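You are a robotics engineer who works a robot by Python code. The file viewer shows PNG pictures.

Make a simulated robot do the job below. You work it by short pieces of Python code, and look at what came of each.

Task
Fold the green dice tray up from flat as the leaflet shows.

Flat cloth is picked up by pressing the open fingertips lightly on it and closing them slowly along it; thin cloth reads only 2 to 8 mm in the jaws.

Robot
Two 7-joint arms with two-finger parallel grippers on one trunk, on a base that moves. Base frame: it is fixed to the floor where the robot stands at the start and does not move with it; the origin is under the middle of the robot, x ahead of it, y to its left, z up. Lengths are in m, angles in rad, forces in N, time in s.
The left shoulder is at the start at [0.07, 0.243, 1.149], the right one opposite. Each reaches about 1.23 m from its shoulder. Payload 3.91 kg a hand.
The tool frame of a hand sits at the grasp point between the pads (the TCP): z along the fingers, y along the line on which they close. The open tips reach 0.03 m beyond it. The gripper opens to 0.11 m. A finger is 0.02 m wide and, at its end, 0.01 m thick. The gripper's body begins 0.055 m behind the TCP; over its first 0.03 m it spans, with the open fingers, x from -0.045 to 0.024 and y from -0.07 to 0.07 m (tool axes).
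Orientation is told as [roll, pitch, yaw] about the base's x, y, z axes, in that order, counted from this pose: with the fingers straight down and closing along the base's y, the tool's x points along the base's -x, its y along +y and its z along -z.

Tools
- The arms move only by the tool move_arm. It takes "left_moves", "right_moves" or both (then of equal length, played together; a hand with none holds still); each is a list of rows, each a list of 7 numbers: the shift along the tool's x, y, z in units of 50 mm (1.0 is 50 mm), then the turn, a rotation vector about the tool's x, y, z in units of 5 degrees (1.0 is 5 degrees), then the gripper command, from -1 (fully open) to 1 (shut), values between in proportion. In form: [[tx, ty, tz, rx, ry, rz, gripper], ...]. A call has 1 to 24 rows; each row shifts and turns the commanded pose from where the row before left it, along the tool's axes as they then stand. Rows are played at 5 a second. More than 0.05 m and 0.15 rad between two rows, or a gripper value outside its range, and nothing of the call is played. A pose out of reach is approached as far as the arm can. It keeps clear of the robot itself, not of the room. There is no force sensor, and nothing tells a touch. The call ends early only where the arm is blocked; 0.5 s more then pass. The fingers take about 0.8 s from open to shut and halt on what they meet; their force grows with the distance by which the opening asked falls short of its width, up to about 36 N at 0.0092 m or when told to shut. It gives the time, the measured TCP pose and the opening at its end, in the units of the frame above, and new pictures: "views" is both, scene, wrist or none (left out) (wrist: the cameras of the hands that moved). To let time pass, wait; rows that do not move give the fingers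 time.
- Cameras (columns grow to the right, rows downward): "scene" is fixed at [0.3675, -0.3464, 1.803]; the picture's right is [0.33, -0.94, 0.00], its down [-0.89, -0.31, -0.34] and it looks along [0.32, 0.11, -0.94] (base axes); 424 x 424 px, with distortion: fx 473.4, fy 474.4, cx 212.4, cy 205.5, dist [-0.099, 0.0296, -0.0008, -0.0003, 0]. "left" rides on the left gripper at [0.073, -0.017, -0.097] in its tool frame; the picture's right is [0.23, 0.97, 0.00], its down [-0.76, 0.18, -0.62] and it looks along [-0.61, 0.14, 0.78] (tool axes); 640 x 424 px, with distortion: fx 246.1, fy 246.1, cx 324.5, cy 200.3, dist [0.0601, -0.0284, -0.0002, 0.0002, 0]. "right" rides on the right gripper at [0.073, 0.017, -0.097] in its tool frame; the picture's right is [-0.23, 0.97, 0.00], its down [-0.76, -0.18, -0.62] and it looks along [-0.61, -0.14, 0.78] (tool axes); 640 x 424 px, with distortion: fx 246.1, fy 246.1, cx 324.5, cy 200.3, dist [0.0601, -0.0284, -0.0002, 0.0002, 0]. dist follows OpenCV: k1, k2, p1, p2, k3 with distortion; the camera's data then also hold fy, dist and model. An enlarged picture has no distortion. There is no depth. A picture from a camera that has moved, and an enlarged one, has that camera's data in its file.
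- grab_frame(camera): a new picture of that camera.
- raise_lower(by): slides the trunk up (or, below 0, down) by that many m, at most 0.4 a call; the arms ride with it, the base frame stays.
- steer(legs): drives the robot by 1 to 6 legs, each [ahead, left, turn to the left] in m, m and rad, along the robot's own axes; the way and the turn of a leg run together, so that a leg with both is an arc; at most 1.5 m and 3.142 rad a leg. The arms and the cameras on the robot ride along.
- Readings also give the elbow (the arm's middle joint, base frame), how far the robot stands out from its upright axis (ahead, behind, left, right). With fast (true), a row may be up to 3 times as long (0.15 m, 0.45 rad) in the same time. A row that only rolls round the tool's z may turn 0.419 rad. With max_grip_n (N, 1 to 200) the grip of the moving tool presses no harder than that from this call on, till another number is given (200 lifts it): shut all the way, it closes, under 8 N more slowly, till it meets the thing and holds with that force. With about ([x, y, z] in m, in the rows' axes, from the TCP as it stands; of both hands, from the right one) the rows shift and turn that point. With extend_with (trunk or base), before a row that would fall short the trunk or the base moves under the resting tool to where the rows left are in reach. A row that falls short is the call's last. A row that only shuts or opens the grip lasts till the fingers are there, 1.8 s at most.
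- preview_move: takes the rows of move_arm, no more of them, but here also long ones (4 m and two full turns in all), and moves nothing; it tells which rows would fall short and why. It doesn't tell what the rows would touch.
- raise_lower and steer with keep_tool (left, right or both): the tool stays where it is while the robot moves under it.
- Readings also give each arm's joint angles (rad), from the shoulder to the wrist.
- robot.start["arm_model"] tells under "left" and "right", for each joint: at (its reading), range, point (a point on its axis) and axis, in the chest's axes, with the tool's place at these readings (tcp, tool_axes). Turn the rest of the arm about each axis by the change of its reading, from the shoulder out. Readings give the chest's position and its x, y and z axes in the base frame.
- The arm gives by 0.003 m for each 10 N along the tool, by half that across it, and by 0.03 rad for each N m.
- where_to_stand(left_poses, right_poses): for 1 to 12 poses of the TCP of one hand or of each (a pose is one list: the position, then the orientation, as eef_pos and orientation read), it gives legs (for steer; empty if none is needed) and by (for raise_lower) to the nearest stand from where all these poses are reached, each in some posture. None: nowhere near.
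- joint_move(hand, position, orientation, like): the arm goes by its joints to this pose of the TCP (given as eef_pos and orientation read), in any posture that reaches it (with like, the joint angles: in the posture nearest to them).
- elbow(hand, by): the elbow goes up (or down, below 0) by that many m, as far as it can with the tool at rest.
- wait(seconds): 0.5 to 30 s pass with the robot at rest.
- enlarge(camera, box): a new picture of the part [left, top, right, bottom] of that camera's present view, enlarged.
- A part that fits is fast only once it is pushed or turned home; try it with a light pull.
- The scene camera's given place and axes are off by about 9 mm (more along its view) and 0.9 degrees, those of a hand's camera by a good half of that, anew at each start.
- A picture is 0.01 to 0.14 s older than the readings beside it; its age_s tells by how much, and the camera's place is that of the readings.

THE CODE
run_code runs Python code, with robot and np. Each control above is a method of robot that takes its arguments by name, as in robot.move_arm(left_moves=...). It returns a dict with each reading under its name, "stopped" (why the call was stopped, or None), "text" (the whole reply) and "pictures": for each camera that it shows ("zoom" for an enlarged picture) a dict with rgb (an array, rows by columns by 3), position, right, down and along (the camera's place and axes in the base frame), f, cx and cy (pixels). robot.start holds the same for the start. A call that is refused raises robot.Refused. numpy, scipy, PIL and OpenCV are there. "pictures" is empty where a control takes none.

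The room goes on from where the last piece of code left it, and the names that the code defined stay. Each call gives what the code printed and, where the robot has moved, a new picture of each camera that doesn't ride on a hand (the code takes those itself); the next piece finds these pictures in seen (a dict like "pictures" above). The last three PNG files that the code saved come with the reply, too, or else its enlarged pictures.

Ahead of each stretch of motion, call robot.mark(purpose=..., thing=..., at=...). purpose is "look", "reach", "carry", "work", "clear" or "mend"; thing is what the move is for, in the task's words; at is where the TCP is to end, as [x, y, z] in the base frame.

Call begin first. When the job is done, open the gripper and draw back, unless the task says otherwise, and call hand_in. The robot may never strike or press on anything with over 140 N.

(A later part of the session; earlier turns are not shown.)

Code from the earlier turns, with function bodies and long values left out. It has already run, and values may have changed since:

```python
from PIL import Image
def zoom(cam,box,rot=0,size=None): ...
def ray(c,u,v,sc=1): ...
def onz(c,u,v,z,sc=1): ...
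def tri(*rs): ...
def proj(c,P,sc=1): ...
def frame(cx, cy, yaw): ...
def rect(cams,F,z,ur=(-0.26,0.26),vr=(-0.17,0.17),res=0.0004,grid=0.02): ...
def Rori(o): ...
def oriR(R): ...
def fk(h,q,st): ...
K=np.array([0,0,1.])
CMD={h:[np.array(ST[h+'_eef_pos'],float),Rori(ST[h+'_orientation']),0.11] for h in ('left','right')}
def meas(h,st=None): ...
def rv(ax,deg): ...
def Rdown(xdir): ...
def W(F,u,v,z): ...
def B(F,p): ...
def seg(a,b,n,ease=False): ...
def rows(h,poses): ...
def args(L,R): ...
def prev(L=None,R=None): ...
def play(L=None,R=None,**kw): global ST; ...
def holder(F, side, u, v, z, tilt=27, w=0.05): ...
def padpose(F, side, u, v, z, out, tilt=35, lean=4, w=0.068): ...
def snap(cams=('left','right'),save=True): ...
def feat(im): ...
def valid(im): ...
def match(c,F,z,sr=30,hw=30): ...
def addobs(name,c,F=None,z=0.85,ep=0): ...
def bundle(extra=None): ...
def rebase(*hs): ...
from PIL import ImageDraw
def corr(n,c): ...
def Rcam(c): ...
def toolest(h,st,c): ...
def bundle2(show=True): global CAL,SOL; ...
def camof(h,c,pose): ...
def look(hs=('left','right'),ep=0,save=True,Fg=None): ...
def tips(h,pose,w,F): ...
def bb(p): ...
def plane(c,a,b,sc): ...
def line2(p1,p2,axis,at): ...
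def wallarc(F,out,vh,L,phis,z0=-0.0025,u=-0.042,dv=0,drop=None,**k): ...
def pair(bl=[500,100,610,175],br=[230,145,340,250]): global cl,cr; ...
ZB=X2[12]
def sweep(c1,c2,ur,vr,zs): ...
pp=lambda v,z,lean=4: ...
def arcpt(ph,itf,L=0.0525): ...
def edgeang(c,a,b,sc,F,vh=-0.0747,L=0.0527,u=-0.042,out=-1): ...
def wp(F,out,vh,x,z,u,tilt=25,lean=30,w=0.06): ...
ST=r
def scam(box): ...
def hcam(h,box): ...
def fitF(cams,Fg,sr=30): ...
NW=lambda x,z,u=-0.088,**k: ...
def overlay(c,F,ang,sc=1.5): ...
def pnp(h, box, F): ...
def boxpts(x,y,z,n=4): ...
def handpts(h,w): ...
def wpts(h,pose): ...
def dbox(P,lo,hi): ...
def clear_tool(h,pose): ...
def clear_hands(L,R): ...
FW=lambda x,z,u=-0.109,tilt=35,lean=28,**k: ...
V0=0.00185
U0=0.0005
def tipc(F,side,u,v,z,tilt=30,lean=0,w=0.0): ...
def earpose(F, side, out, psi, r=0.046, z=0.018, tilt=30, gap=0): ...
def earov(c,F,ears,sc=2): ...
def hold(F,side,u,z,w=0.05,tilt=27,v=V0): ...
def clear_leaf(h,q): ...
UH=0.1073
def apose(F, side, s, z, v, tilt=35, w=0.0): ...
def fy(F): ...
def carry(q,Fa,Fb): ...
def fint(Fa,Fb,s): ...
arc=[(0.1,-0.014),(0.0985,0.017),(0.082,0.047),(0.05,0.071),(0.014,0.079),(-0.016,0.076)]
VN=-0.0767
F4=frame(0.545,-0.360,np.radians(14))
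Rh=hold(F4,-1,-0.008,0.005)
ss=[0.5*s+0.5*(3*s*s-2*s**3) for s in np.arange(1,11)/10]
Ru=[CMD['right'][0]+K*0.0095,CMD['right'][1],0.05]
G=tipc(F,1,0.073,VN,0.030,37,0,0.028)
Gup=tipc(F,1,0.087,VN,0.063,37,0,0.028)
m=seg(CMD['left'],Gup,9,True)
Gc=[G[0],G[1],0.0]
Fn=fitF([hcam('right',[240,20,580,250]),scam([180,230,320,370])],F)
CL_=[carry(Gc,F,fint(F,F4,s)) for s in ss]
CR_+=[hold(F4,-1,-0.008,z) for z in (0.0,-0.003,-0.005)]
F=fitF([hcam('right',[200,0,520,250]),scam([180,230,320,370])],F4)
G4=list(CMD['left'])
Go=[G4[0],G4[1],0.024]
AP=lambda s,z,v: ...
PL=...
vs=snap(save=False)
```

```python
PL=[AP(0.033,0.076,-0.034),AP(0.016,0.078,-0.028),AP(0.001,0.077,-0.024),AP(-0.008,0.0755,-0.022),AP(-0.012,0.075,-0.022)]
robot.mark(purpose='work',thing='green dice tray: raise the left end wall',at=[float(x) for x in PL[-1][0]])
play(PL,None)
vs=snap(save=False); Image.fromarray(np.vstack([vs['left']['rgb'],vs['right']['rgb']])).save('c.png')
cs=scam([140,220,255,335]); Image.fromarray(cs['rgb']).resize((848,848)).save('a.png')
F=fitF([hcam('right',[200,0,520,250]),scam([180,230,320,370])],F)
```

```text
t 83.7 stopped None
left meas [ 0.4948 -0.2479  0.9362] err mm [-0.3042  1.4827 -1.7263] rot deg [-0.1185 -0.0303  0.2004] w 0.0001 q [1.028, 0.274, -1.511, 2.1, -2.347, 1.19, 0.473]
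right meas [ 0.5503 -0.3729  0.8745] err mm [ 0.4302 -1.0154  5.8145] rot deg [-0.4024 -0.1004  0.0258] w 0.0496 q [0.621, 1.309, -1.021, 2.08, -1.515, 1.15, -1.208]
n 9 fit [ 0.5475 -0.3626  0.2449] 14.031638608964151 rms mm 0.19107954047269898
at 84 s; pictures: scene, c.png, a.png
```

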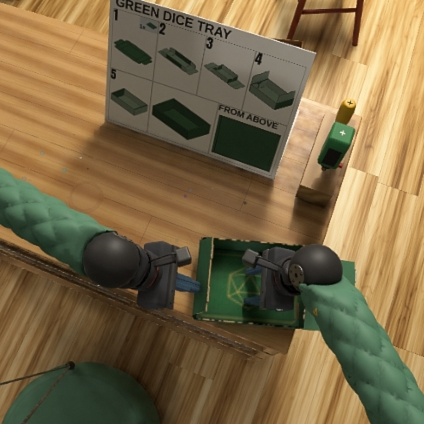

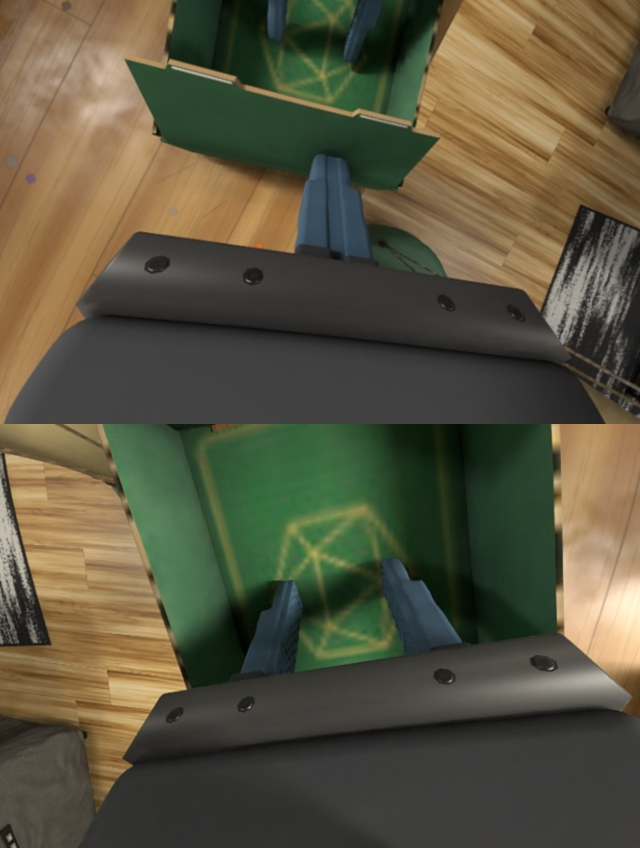

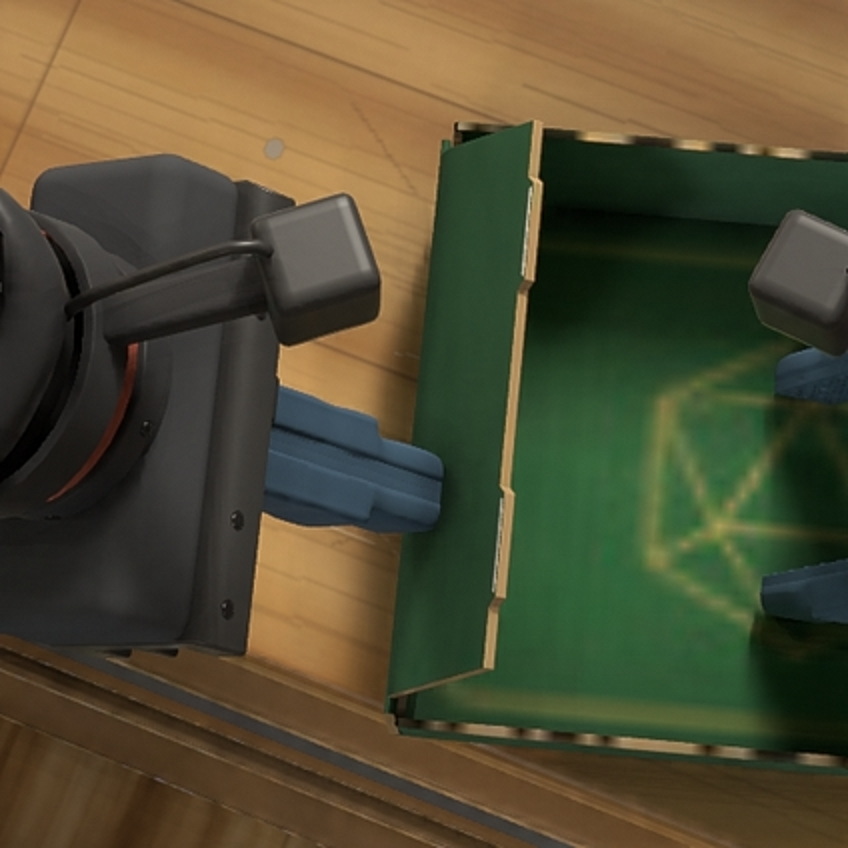

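```python
def Rend(F,side,tau): return rv(np.cross(K,side*F[1]),tau)@Rdown(-F[2])
def ipose(F,side,s,z,tau,w,v=V0,back=False):
    # inner finger's tip corner (pad side, or its back with back=True) at s outward of the end hinge, height z
    R=Rend(F,side,tau); yin=-side   # tool y points along +u
    off=np.array([0,yin*(w/2+(0.009 if back else 0)),0.029 if back else 0.03])
    return [W(F,U0+side*(UH+s),v,ZB+z)-R@off,R,w]
RC=lambda s,z,tau=35,w=0.0: ipose(F,-1,s,z,tau,w,back=True)
PL=[AP(0.006,0.083,-0.016),AP(0.028,0.089,-0.008),AP(0.048,0.092,-0.002),AP(0.060,0.100,V0),AP(0.056,0.111,V0),AP(0.032,0.113,V0)]
PL+=[hold(F,1,u,z,w,t) for u,z,w,t in ((0.125,0.094,0.008,33),(0.095,0.080,0.018,31),(0.066,0.064,0.03,29),(0.042,0.046,0.042,28),(0.024,0.028,0.05,27),(0.013,0.013,0.05,27),(0.009,0.005,0.05,27),(0.009,0.001,0.05,27),(0.009,-0.002,0.05,27),(0.009,-0.0042,0.05,27))]
R0=list(CMD['right'])
PR=[R0]*4+[[R0[0]+K*0.012,R0[1],0.05],hold(F,-1,-0.02,0.032,0.044),hold(F,-1,-0.042,0.056,0.036)]
e=RC(0.106,0.050); m=seg(PR[-1],e,7)
for j,q in enumerate(m): q[0]=q[0]+K*0.02*np.sin(np.pi*(j+1)/7)
PR+=m+[RC(0.120,0.030),RC(0.123,0.014)]
print(len(PL),len(PR),[clear_hands(a,b)[0] for a,b in zip(PL,PR)])
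def lowest(h,q):
    P=np.vstack(list(wpts(h,q).values())); b=np.array([B(F,p) for p in P]); b[:,2]-=ZB
    m=(np.abs(np.abs(b[:,0])-0.105)<0.012)&(np.abs(b[:,1])<0.085)|(np.abs(np.abs(b[:,1]-V0)-0.077)<0.008)&(np.abs(b[:,0])<0.11)
    return round(1000*b[m,2].min()) if m.any() else None
print([lowest('right',q) for q in PR]); print([lowest('left',q) for q in PL])
for rr in (rows('left',PL),rows('right',PR)): print(np.max([np.linalg.norm(r[:3])*0.05 for r in rr]),np.round([np.radians(5*np.linalg.norm(r[3:6])) for r in rr],2))
rest=[RC(0.102,-0.013),RC(0.082,0.047),RC(0.016,0.078),RC(-0.012,0.076),ipose(F,-1,-0.04,0.058,20,0.048),ipose(F,-1,-0.0337,0.0328,10,0.036),ipose(F,-1,-0.007,0.016,0,0.008)]
prev(PL,PR+rest); print([clear_hands(PL[-1],q) for q in rest])
```

```text
16 16 [88, 109, 128, 142, 139, 121, 99, 95, 92, 108, 117, 131, 157, 189, 206, 211]
[98, 98, 98, 98, 110, 103, 116, 98, 62, 71, None, None, None, None, None, None]
[85, None, None, None, None, None, 99, 80, 120, 105, 88, 94, 97, 93, 90, 88]
0.03397571378379782 [0.   0.   0.   0.   0.   0.   0.03 0.03 0.03 0.02 0.02 0.   0.   0.   0.   0.  ]
0.032557641192199456 [0.   0.   0.   0.   0.   0.   0.   0.23 0.23 0.23 0.23 0.23 0.23 0.23 0.   0.  ]
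right hand would fall short: row 14, 15, 16, 17, 18, 19 (row 14: joint 7 at its end (1 is at the shoulder); short by 0.019 m and 0.14 rad; another posture of the arm reaches the last pose; with extend_with the robot looks for a place from which the rows are in reach)
[(197, 'cam', 'body'), (165, 'cam', 'body'), (95, 'cam', 'body'), (68, 'cam', 'body'), (34, 'cam', 'body'), (23, 'cam', 'body'), (14, 'cam', 'body')]
at 84 s; pictures: scene
```

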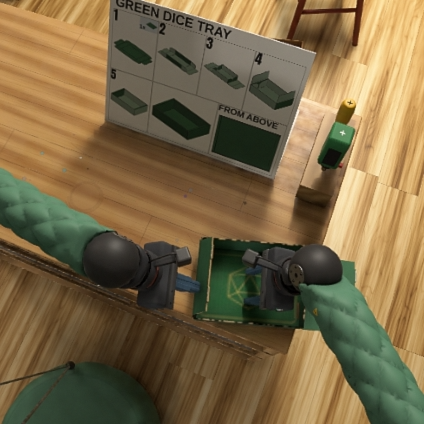

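```python
CAMV={-1:1,1:-1}   # which way the camera faces (sign of v) at each end
def Rend(F,side,tau): return rv(np.cross(K,side*F[1]),tau)@Rdown(CAMV[side]*F[2])
def ipose(F,side,s,z,tau,w,v=V0,back=False):
    R=Rend(F,side,tau); yin=-np.sign(R[:,1]@(side*F[1]))
    off=np.array([0,yin*(w/2+(0.009 if back else 0)),0.029 if back else 0.03])
    return [W(F,U0+side*(UH+s),v,ZB+z)-R@off,R,w]
PL=[AP(0.006,0.083,-0.016),AP(0.028,0.089,-0.008),AP(0.048,0.092,-0.002),AP(0.060,0.100,V0),AP(0.058,0.109,V0),AP(0.046,0.113,V0),AP(0.028,0.113,V0)]
PL+=[hold(F,1,u,z,w,t) for u,z,w,t in ((0.13,0.096,0.006,34),(0.11,0.088,0.012,32),(0.09,0.078,0.02,31),(0.07,0.065,0.03,29),(0.052,0.05,0.04,28),(0.038,0.034,0.05,27),(0.028,0.02,0.05,27),(0.022,0.009,0.05,27),(0.021,0.003,0.05,27),(0.021,0.0,0.05,27),(0.021,-0.0025,0.05,27),(0.021,-0.0045,0.05,27))]
PR=[R0]*3+[[R0[0]+K*0.012,R0[1],0.05],hold(F,-1,-0.018,0.034,0.044),hold(F,-1,-0.036,0.056,0.038)]
e=RC(0.114,0.040); m=seg(PR[-1],e,12)
for j,q in enumerate(m): q[0]=q[0]+K*0.024*np.sin(np.pi*(j+1)/12)
PR+=m+[RC(0.122,0.024),RC(0.123,0.011)]
print(len(PL),len(PR),[clear_hands(a,b)[0] for a,b in zip(PL,PR)])
print([lowest('right',q) for q in PR]); print([lowest('left',q) for q in PL]); print([min(clear_tool('right',q).values()) for q in PR])
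for rr in (rows('left',PL),rows('right',PR)): print(np.max([np.linalg.norm(r[:3])*0.05 for r in rr]),np.max([np.radians(5*np.linalg.norm(r[3:6])) for r in rr]))
rest=[RC(0.102,-0.013),RC(0.016,0.078),ipose(F,-1,-0.04,0.058,20,0.048),ipose(F,-1,-0.007,0.016,0,0.008)]
prev(PL,PR+rest); print([clear_hands(PL[-1],q) for q in rest])
```

```text
19 20 [88, 109, 128, 137, 142, 144, 145, 142, 140, 142, 142, 142, 138, 142, 151, 169, 189, 210, 220]
[98, 98, 98, 110, 105, 116, 122, 98, 61, 62, 69, 78, None, None, None, None, None, None, None, None]
[85, None, None, None, None, None, None, 107, 88, 89, 121, 115, 94, 80, 80, 74, 71, 68, 66]
[148, 148, 148, 149, 148, 148, 149, 148, 142, 132, 116, 104, 101, 107, 112, 125, 146, 168, 174, 174]
0.024651977107823807 0.03490658503988671
0.03005251608970033 0.13130519263556104
every row is in reach
[(209, 'cam', 'body'), (107, 'cam', 'body'), (45, 'cam', 'body'), (26, 'cam', 'body')]
at 84 s; pictures: scene
```

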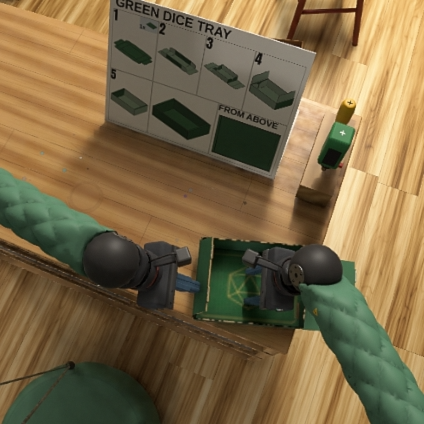

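```python
PR=[R0]+PR
PL=PL[:7]+PL[7:]+[PL[-1]]*2
print([clear_hands(a,b)[0] for a,b in zip(PL,PR)])
robot.mark(purpose='reach',thing='green dice tray: hold the base, right end wall',at=[float(x) for x in PR[-1][0]])
play(PL,PR)
F=fitF([hcam('left',[200,0,490,250]),scam([180,230,320,370])],F)
vs=snap(save=False); Image.fromarray(np.vstack([vs['left']['rgb'],vs['right']['rgb']])).save('c.png')
cs=scam([140,200,400,400]); Image.fromarray(cs['rgb']).resize((848,848)).save('a.png')
print(tips('right',meas('right'),0.018,F))
```

```text
[88, 109, 128, 142, 139, 132, 127, 120, 116, 116, 115, 119, 124, 126, 134, 150, 168, 188, 209, 220, 224]
t 88.4 stopped None
left meas [ 0.5434 -0.3378  0.8741] err mm [ 0.363  -0.6394  4.9145] rot deg [-0.3823 -0.3052  0.0077] w 0.0498 q [1.049, 0.087, -1.559, 1.796, -2.271, 1.197, 0.384]
right meas [ 0.6099 -0.6098  0.8721] err mm [-0.9078 -1.4639  0.0913] rot deg [-0.1038  0.2102  0.0972] w 0.0 q [0.686, 1.395, -1.049, 1.611, -1.101, 1.309, -0.236]
n 8 fit [ 0.5473 -0.3628  0.2435] 13.952931535968771 rms mm 0.41804707133278535
[[-230.2911   -8.7022   10.2899]
 [-245.0448   -8.6982   -0.0217]
 [-230.2315   10.6975   10.2123]
 [-244.9853   10.7016   -0.0993]]
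at 88 s; pictures: scene, c.png, a.png
```

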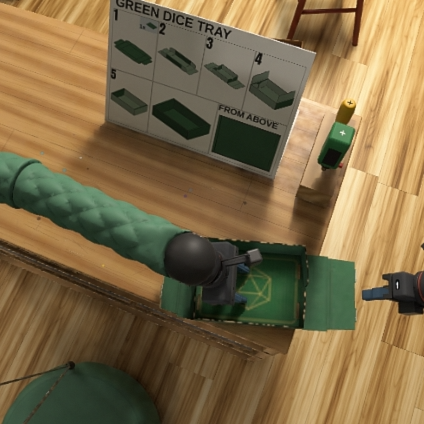

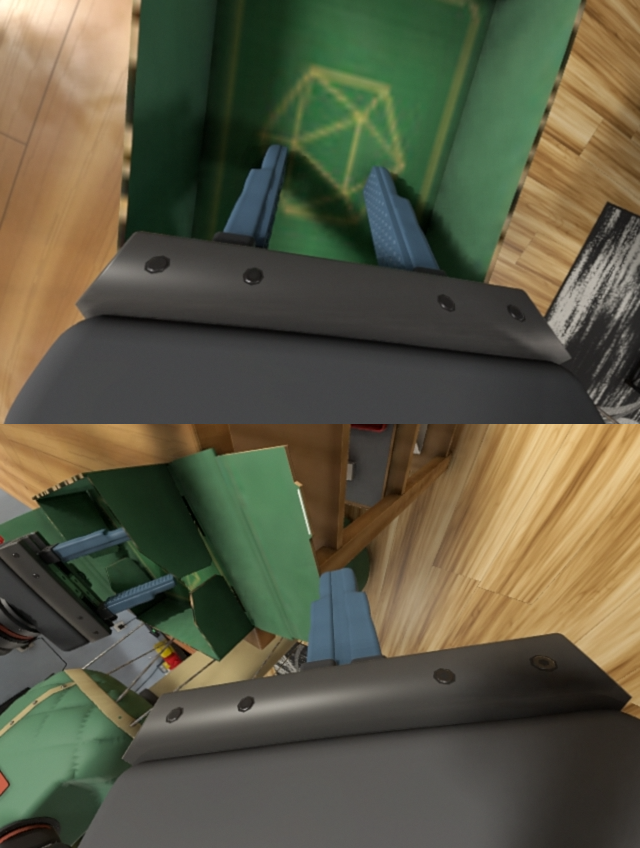

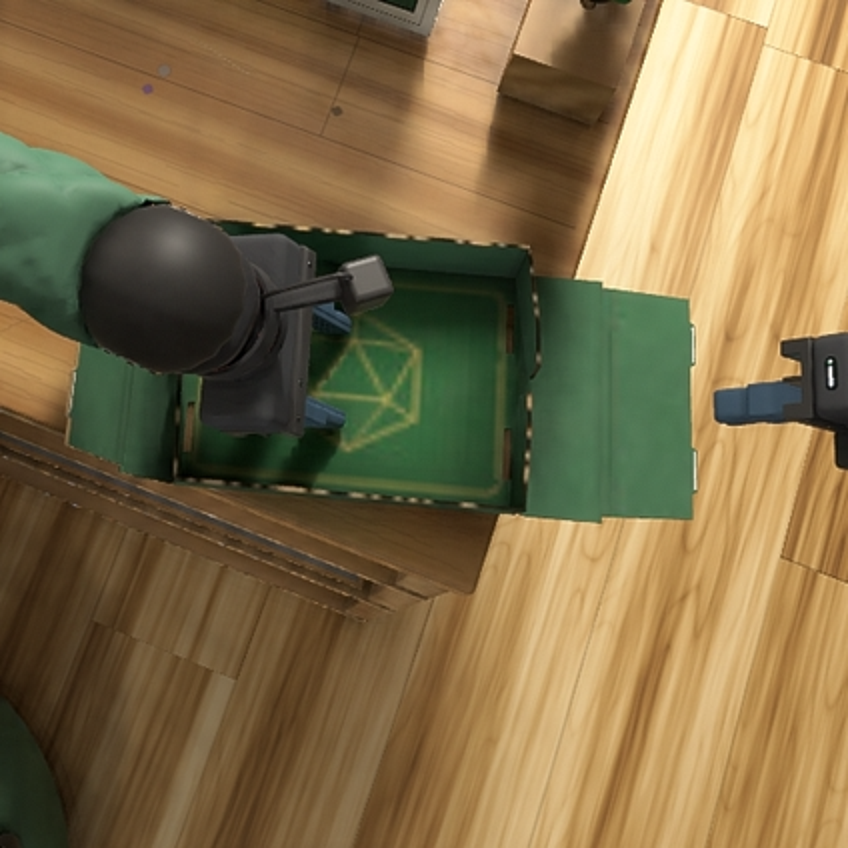

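```python
PR=[RC(s/1000,z/1000) for s,z in ((119,-3),(113,-13),(103,-15),(101.5,-3),(99,16),(93.5,33),(84.5,48),(70,62),(52,73),(33,80),(14,84),(-3,85),(-13,84.5),(-17,84))]
prev(None,PR)
robot.mark(purpose='work',thing='green dice tray: raise the right end wall',at=[float(x) for x in PR[-1][0]])
play(None,PR)
F=fitF([hcam('left',[200,0,490,250]),scam([180,230,320,370])],F)
vs=snap(save=False); Image.fromarray(np.vstack([vs['left']['rgb'],vs['right']['rgb']])).save('c.png')
cs=scam([240,225,360,345]); Image.fromarray(cs['rgb']).resize((848,848)).save('a.png')
```

```text
every row is in reach
t 91.4 stopped None
left meas [ 0.5433 -0.3378  0.8741] err mm [ 0.263  -0.6394  4.9145] rot deg [-0.2838 -0.2276 -0.2478] w 0.0498 q [1.049, 0.087, -1.56, 1.796, -2.269, 1.199, 0.382]
right meas [ 0.5765 -0.4729  0.9454] err mm [-0.0757 -0.1255  0.3913] rot deg [-0.2982  0.0438  0.0615] w 0.0 q [0.707, 1.435, -1.0, 1.946, -1.164, 1.234, 0.082]
n 6 fit [ 0.5471 -0.363   0.2414] 13.830978699701774 rms mm 0.39816156233471817
at 91 s; pictures: scene, c.png, a.png
```

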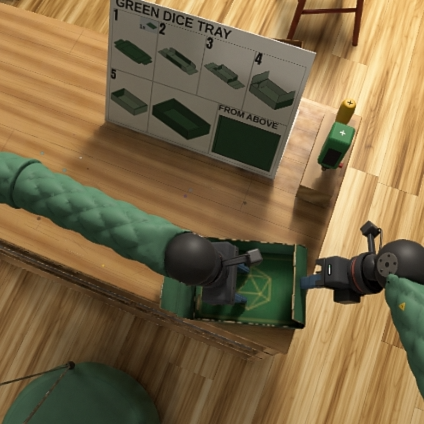

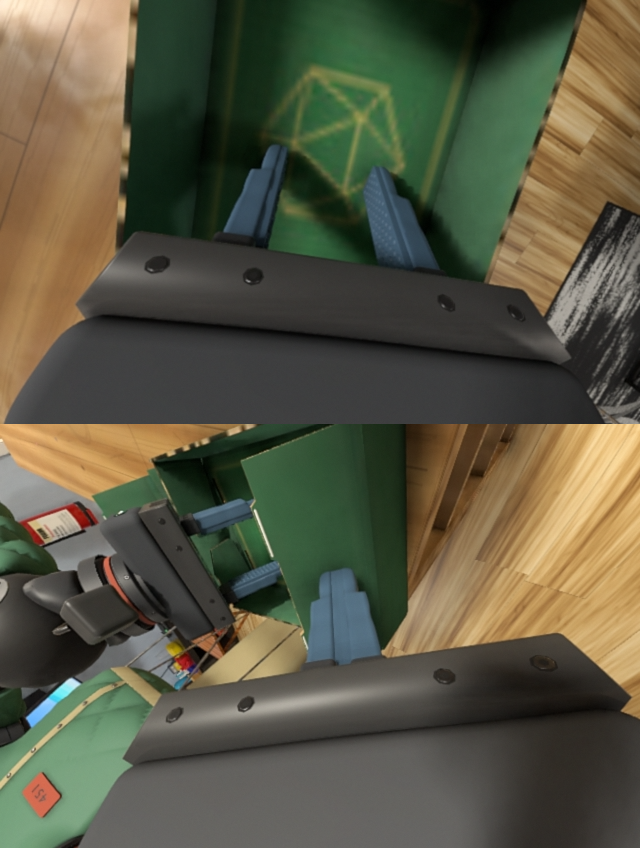

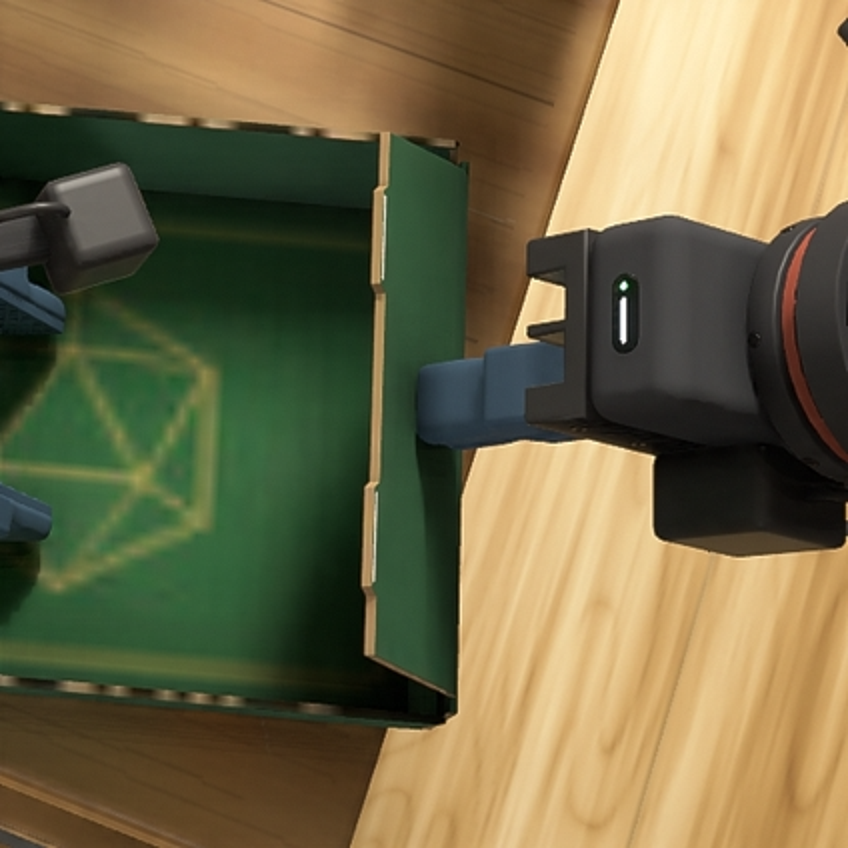

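```python
def IP(side,s,z,tau,w,back=False): return ipose(F,side,s/1000,z/1000,tau,w/1000,back=back)
def rollA(side): return [IP(side,-22,86,34,16,True),IP(side,-27.5,85.5,32,32,True),IP(side,-33,83,30,46,True),IP(side,-31.5,74,28,52),IP(side,-36,66.5,24,52),IP(side,-39,57,20,48),IP(side,-39,47,16,44)]
def chain(phi,a,th):
    p0=np.array([0,-1.3]); e=lambda x:np.array([-np.sin(np.radians(x)),np.cos(np.radians(x))])
    p1=p0+53.7*e(phi); p2=p1+5.8*e(a); return p0,p1,p2,p2+51.1*e(th),p2+54.1*e(th)
def chov(c,side,ths,sc=2,phi=0,a=None):
    im=Image.fromarray(c['rgb']); im=im.resize((int(im.width*sc),int(im.height*sc)),Image.LANCZOS); d=ImageDraw.Draw(im)
    for th in ths:
        ps=chain(phi,th/2 if a is None else a,th)
        for p,hw,col in ((ps[1],0.078,'cyan'),(ps[2],0.074,'orange'),(ps[3],0.0703,'red')):
            q=proj(c,[W(F,U0+side*(UH+p[0]/1000),V0+v,ZB+p[1]/1000) for v in np.linspace(-hw,hw,13)],sc)
            for x,y in q: d.ellipse([x-1.2,y-1.2,x+1.2,y+1.2],fill=col)
        d.text(tuple(q[2]+4),str(th),fill='yellow'); d.text(tuple(q[10]+4),str(th),fill='yellow')
    return im
PR=rollA(-1); prev(None,PR)
robot.mark(purpose='work',thing='green dice tray: roll the right flap over',at=[float(x) for x in PR[-1][0]])
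play(None,PR)
F=fitF([hcam('left',[200,0,490,250]),scam([180,230,320,370])],F)
chov(hcam('right',[150,0,510,240]),-1,(90,105,120),1.6).save('b.png')
chov(scam([240,225,360,345]),-1,(90,105,120)).save('a.png')
vs=snap(save=False); Image.fromarray(np.vstack([vs['left']['rgb'],vs['right']['rgb']])).save('c.png')
```

```text
every row is in reach
t 93.2 stopped None
left meas [ 0.5433 -0.3378  0.8741] err mm [ 0.263  -0.6394  4.9145] rot deg [-0.4627 -0.2197 -0.1592] w 0.0498 q [1.049, 0.086, -1.56, 1.794, -2.269, 1.197, 0.382]
right meas [ 0.5719 -0.4574  0.9147] err mm [-0.2526 -0.4445  2.5107] rot deg [ 0.0839  0.0792 -0.5045] w 0.0441 q [0.724, 1.395, -1.038, 2.054, -1.571, 1.26, 0.347]
n 6 fit [ 0.5471 -0.363   0.2391] 13.702269527346811 rms mm 0.43099821394648347
at 93 s; pictures: scene, b.png, a.png, c.png
```

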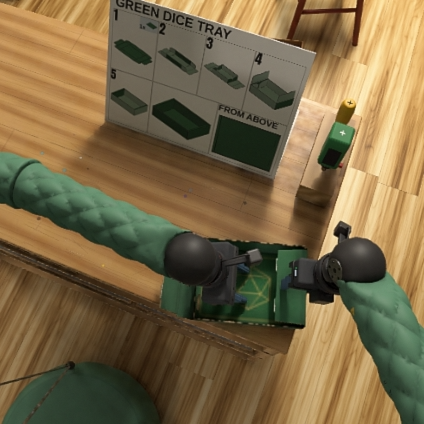

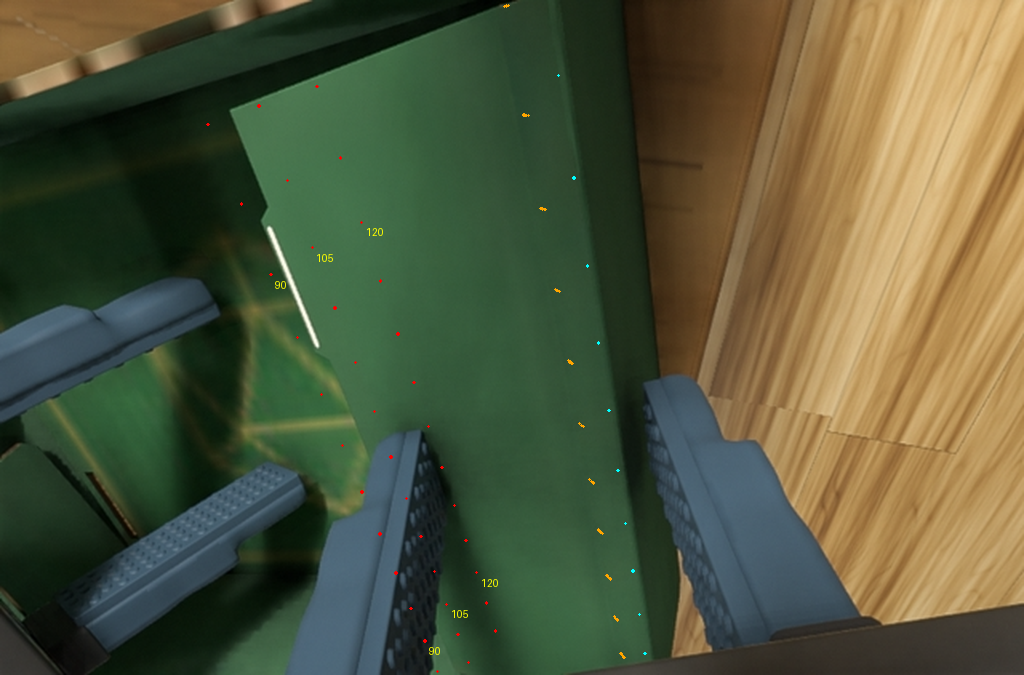

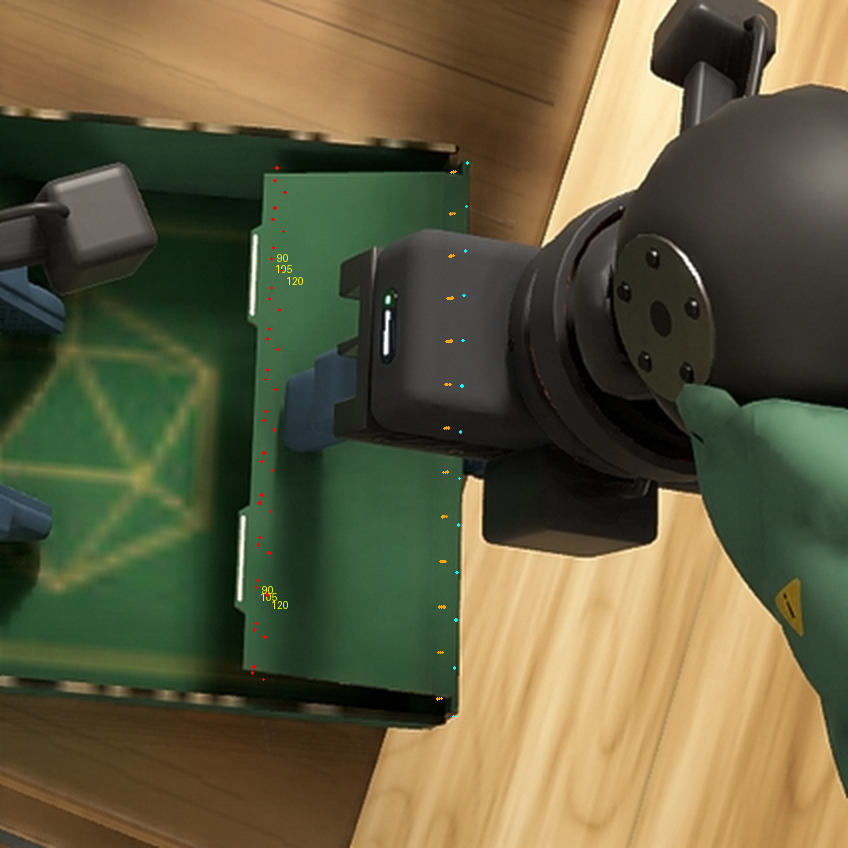

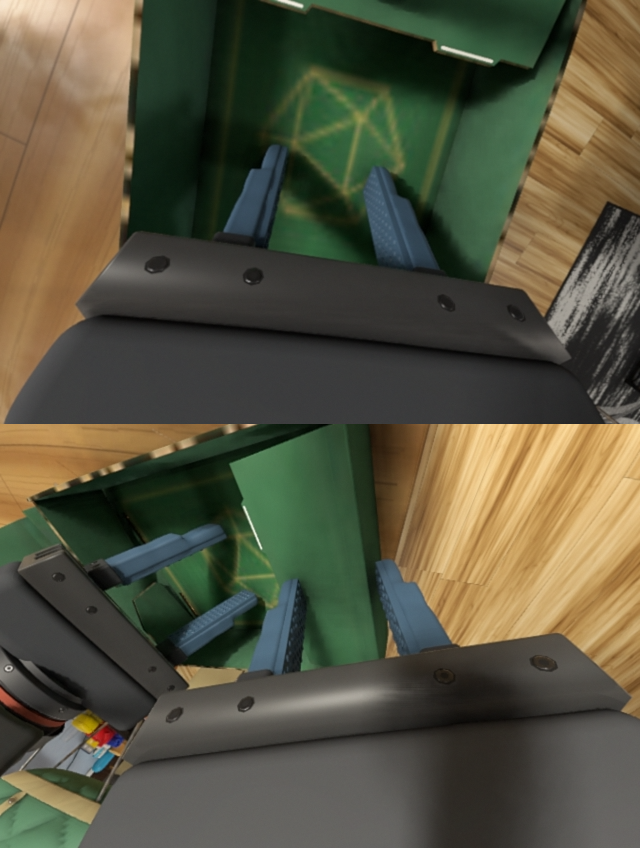

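```python
def rollB(side): return [IP(side,-37.5,38.5,13,40.5),IP(side,-35.5,33,11,37.3),IP(side,-31.5,27.5,8,33.2),IP(side,-27,23,6,28.7),IP(side,-22.5,20,4,24.1),IP(side,-18,17.5,2,19.5)]
PR=rollB(-1); print([clear_hands(CMD['left'],q)[0] for q in PR])
robot.mark(purpose='work',thing='green dice tray: fold the right flap down inside',at=[float(x) for x in PR[-1][0]])
play(None,PR)
F=fitF([hcam('left',[200,0,490,250]),scam([180,230,320,370])],F)
chov(hcam('right',[200,0,460,220]),-1,(150,165,180),1.6,a=90).save('b.png')
chov(scam([250,235,330,335]),-1,(150,165,180),a=90).save('a.png')
vs=snap(save=False); Image.fromarray(np.vstack([vs['left']['rgb'],vs['right']['rgb']])).save('c.png')
```

```text
[38, 36, 32, 29, 27, 26]
t 94.7 stopped None
left meas [ 0.5433 -0.3377  0.8741] err mm [ 0.263  -0.5394  4.9145] rot deg [-0.6176 -0.3098 -0.2473] w 0.0498 q [1.045, 0.086, -1.562, 1.789, -2.272, 1.192, 0.38]
right meas [ 0.5724 -0.4586  0.8951] err mm [-0.1005  0.6882  5.5431] rot deg [-0.4822 -0.1767  0.0251] w 0.0214 q [0.745, 1.351, -1.094, 2.105, -1.869, 1.353, 0.503]
n 6 fit [ 0.5471 -0.363   0.2405] 13.779113958664336 rms mm 0.44807718376877315
at 95 s; pictures: scene, b.png, a.png, c.png
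```

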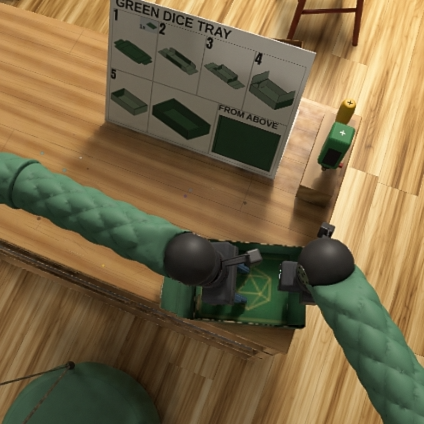

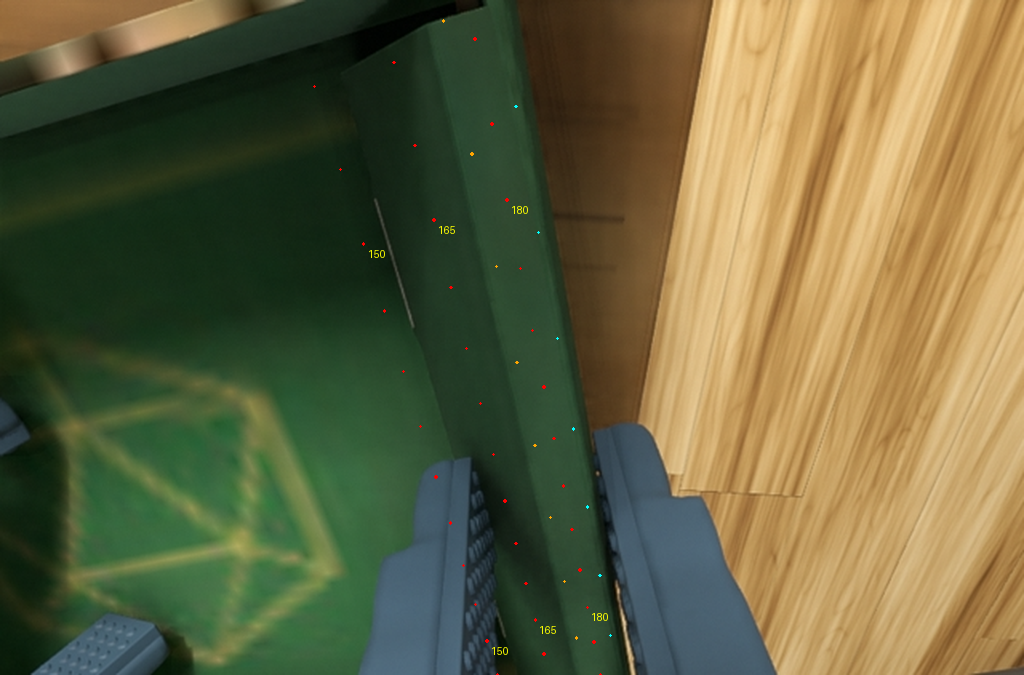

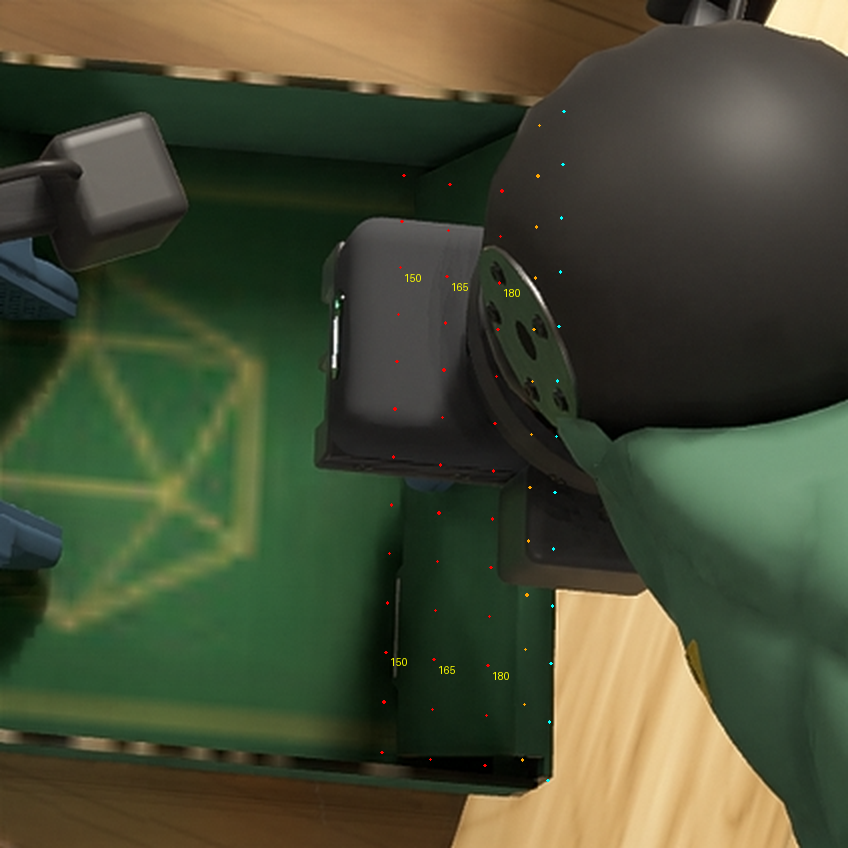

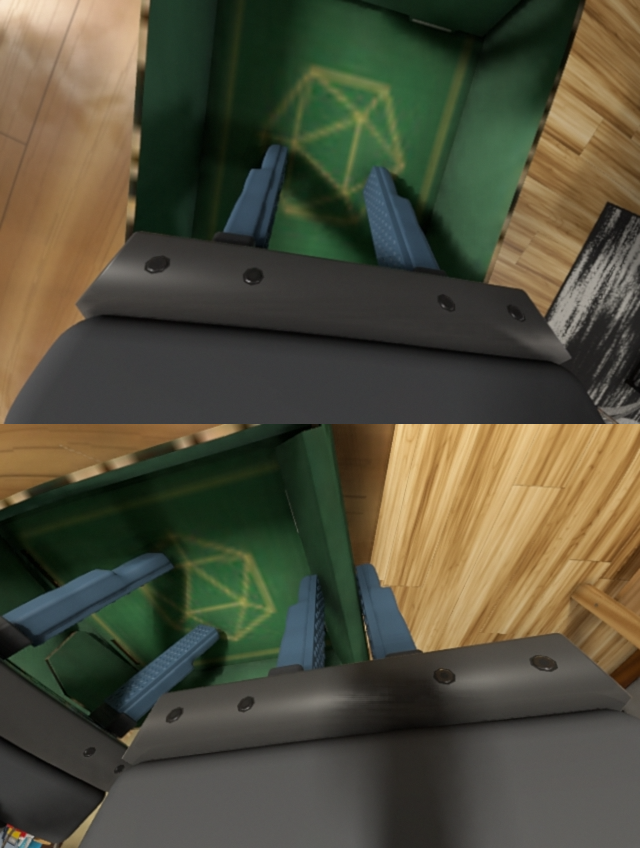

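```python
def CP(side,sc,z,tau,w): return IP(side,sc-w/2,z,tau,w)
PR=[CP(-1,-6.8,19.5,1,16),CP(-1,-5.2,20,0,12.5),CP(-1,-3.8,20,0,9.3),CP(-1,-3.2,20,0,6)]
robot.mark(purpose='work',thing='green dice tray: press the right flap tabs into the slots',at=[float(x) for x in PR[-1][0]])
play(None,PR+[PR[-1]])
Image.fromarray(hcam('right',[230,0,430,190])['rgb']).resize((1280,844)).save('b.png')
def bright(c,g=0.55,sc=2):
    a=(255*(c['rgb']/255.)**g).astype(np.uint8); im=Image.fromarray(a); return im.resize((int(im.width*sc),int(im.height*sc)),Image.LANCZOS)
bright(scam([265,275,325,335])).save('a.png')
bright(hcam('left',[220,0,540,110])).save('c.png')
```

```text
t 96.1 stopped None
left meas [ 0.5433 -0.3379  0.8741] err mm [ 0.263  -0.7394  4.9145] rot deg [-0.3705 -0.3541 -0.1379] w 0.0498 q [1.045, 0.084, -1.562, 1.789, -2.272, 1.194, 0.38]
right meas [ 0.5716 -0.4605  0.895 ] err mm [-1.984   2.7173  2.5846] rot deg [1.3071 0.2033 0.0644] w 0.0182 q [0.745, 1.354, -1.093, 2.105, -1.871, 1.353, 0.497]
at 96 s; pictures: scene, b.png, a.png, c.png
```

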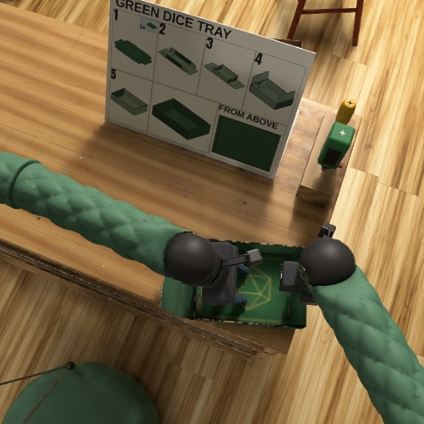

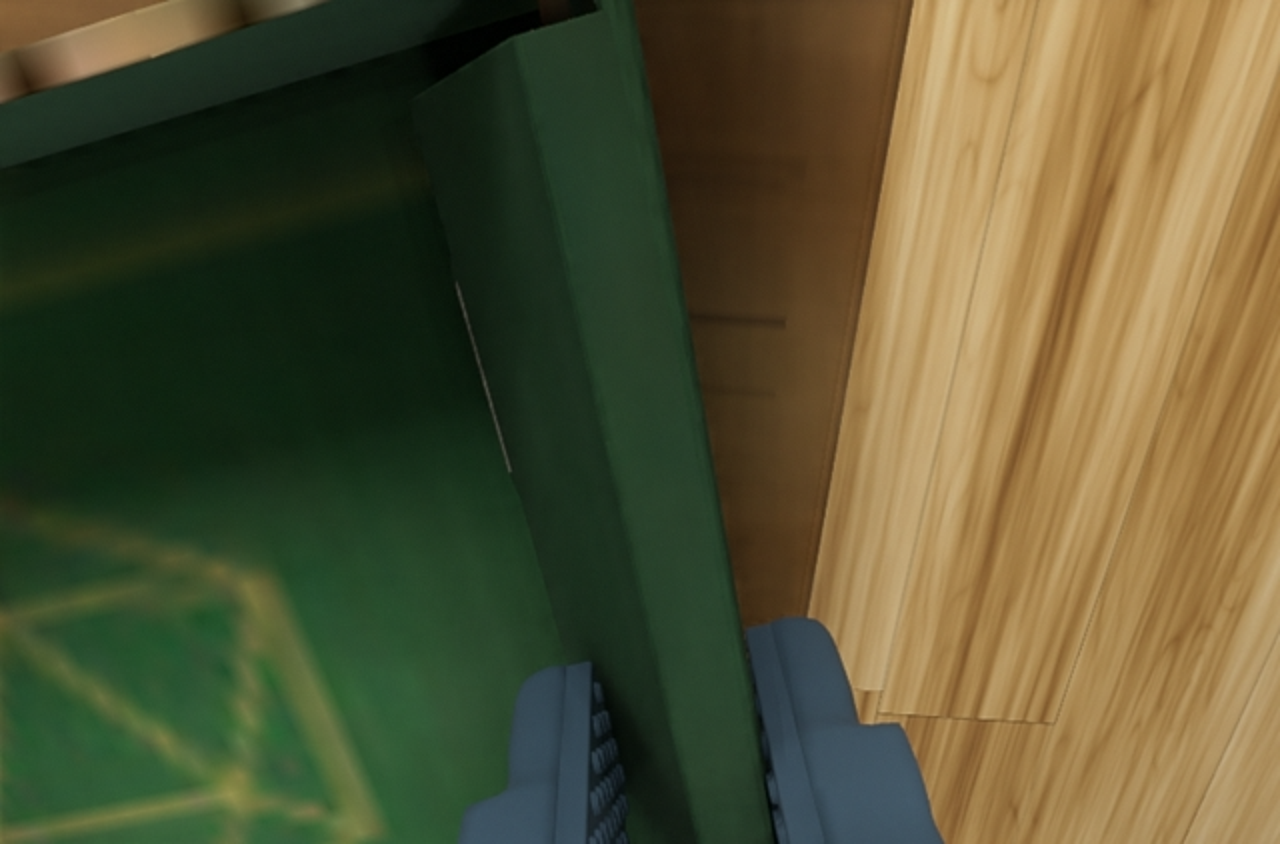

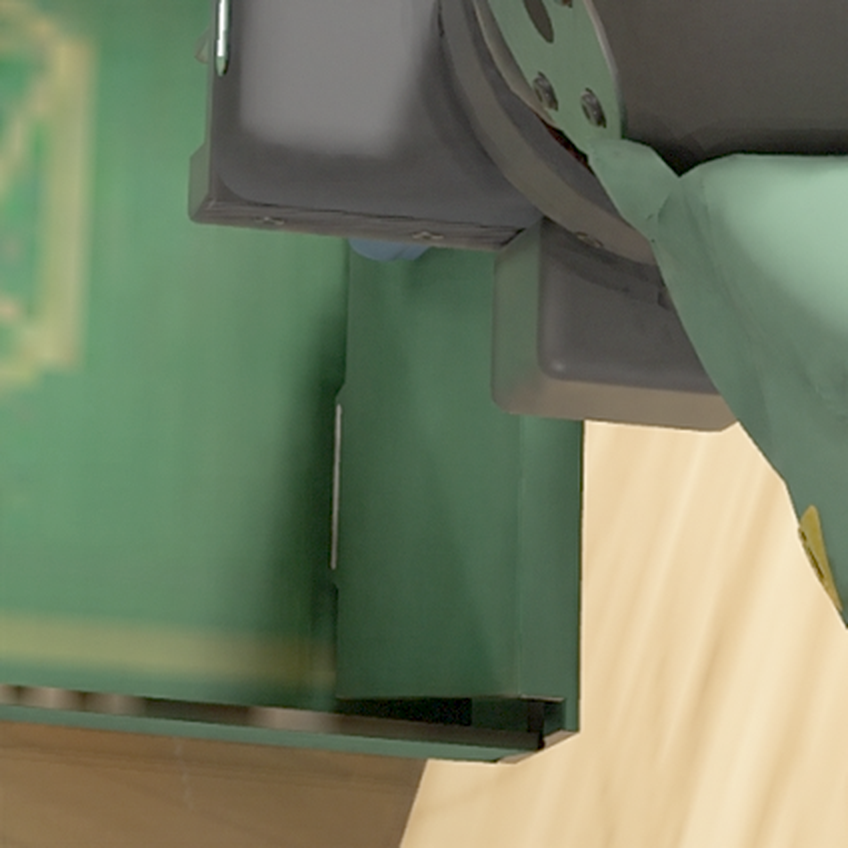

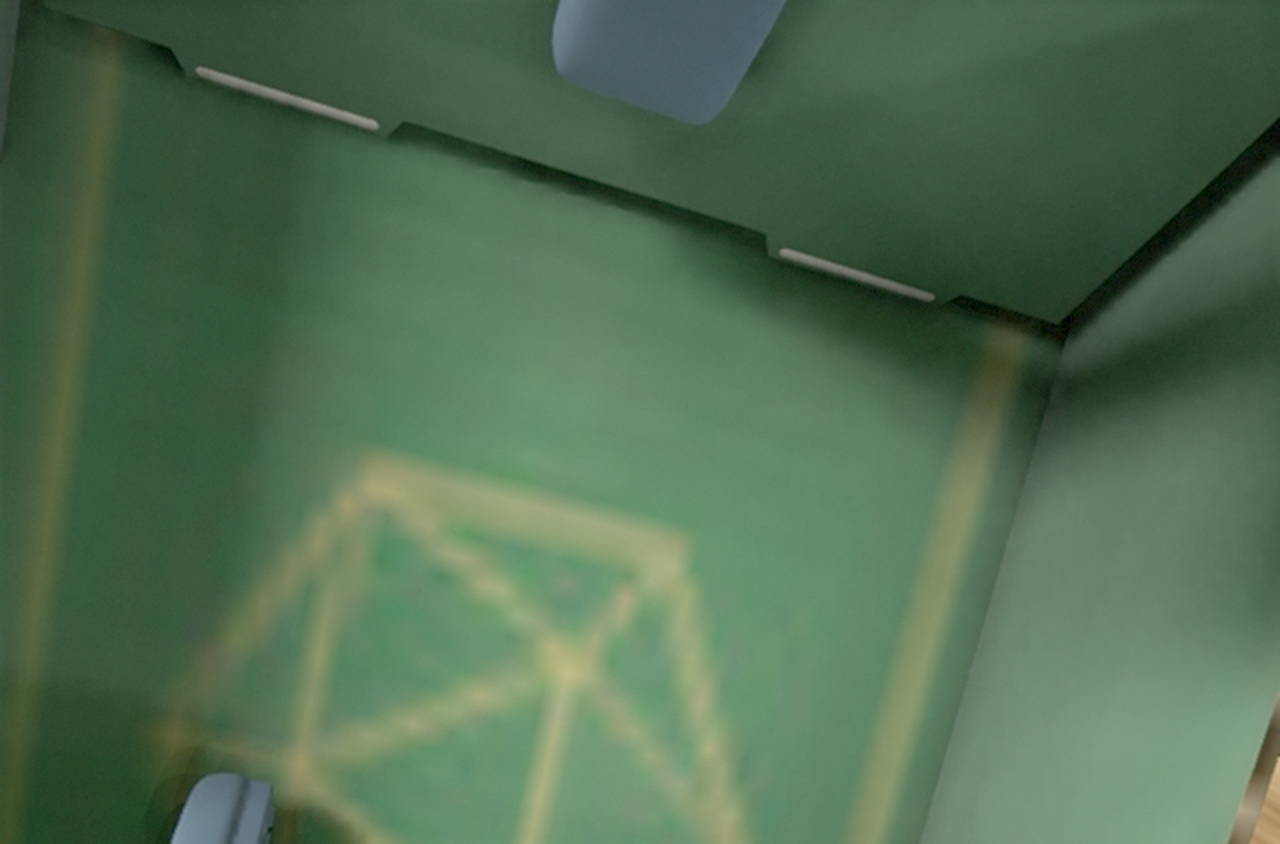

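```python
TL=pnp('left',[200,0,490,250],F)
CL=camof('left',zoom('left',[220,0,540,110])[1],TL)
def sz(p,side=-1): b=B(F,p); return np.array([side*(b[0]-U0)-UH,b[1]-V0,b[2]-ZB])*1000
for q in ((186,74),(388,136),(769,256),(944,305)): print('tab on floor',sz(onz(CL,*q,ZB,2)))
CRr=hcam('right',[230,0,430,190]); CS=scam([265,275,325,335])
def lsz(p1,p2,v=0.0): return sz(line2(p1,p2,F[2],v))
print('flap edge R/S',lsz(plane(CRr,(412,100),(560,640),2),plane(CS,(349,260),(338,697),2)))
print('flap edge R/L',lsz(plane(CRr,(412,100),(560,640),2),plane(CL,(404,122),(764,233),2)))
print('flap edge S/L',lsz(plane(CS,(349,260),(338,697),2),plane(CL,(404,122),(764,233),2)))
print('rim inner',lsz(plane(CRr,(513,40),(693,835),2),plane(CS,(521,430),(517,697),2)))
print('rim outer',lsz(plane(CRr,(632,0),(772,835),2),plane(CS,(584,425),(579,730),2)))
p,R=toolest('right',ST,zoom('right',[230,0,430,190])[1])
for y in (-1,1): print('pad',sz(p+R@[0,y*ST['right_gripper_width']/2,0.03]))
bright(hcam('right',[280,0,370,50]),0.5,1.6).save('a.png')
bright(scam([285,312,313,336]),0.5).save('b.png')
```

```text
left 3 [ 0.0249  0.6224  0.0059  0.0789 -0.0313 -0.1264]
tab on floor [-24.1339  53.9001   0.    ]
tab on floor [-23.9966  27.223    0.    ]
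tab on floor [-24.0812 -27.6594   0.    ]
tab on floor [-23.3708 -54.8311   0.    ]
flap edge R/S [-23.482   -1.85     1.3125]
flap edge R/L [-23.2295  -1.85     2.6968]
flap edge S/L [-23.848   -1.85     3.7706]
rim inner [-5.9476 -1.85   47.7165]
rim outer [ 3.0266 -1.85   47.2989]
pad [-15.4581  -1.2098  22.7336]
pad [ 2.7371 -1.2009 22.3149]
at 96 s; pictures: a.png, b.png
```

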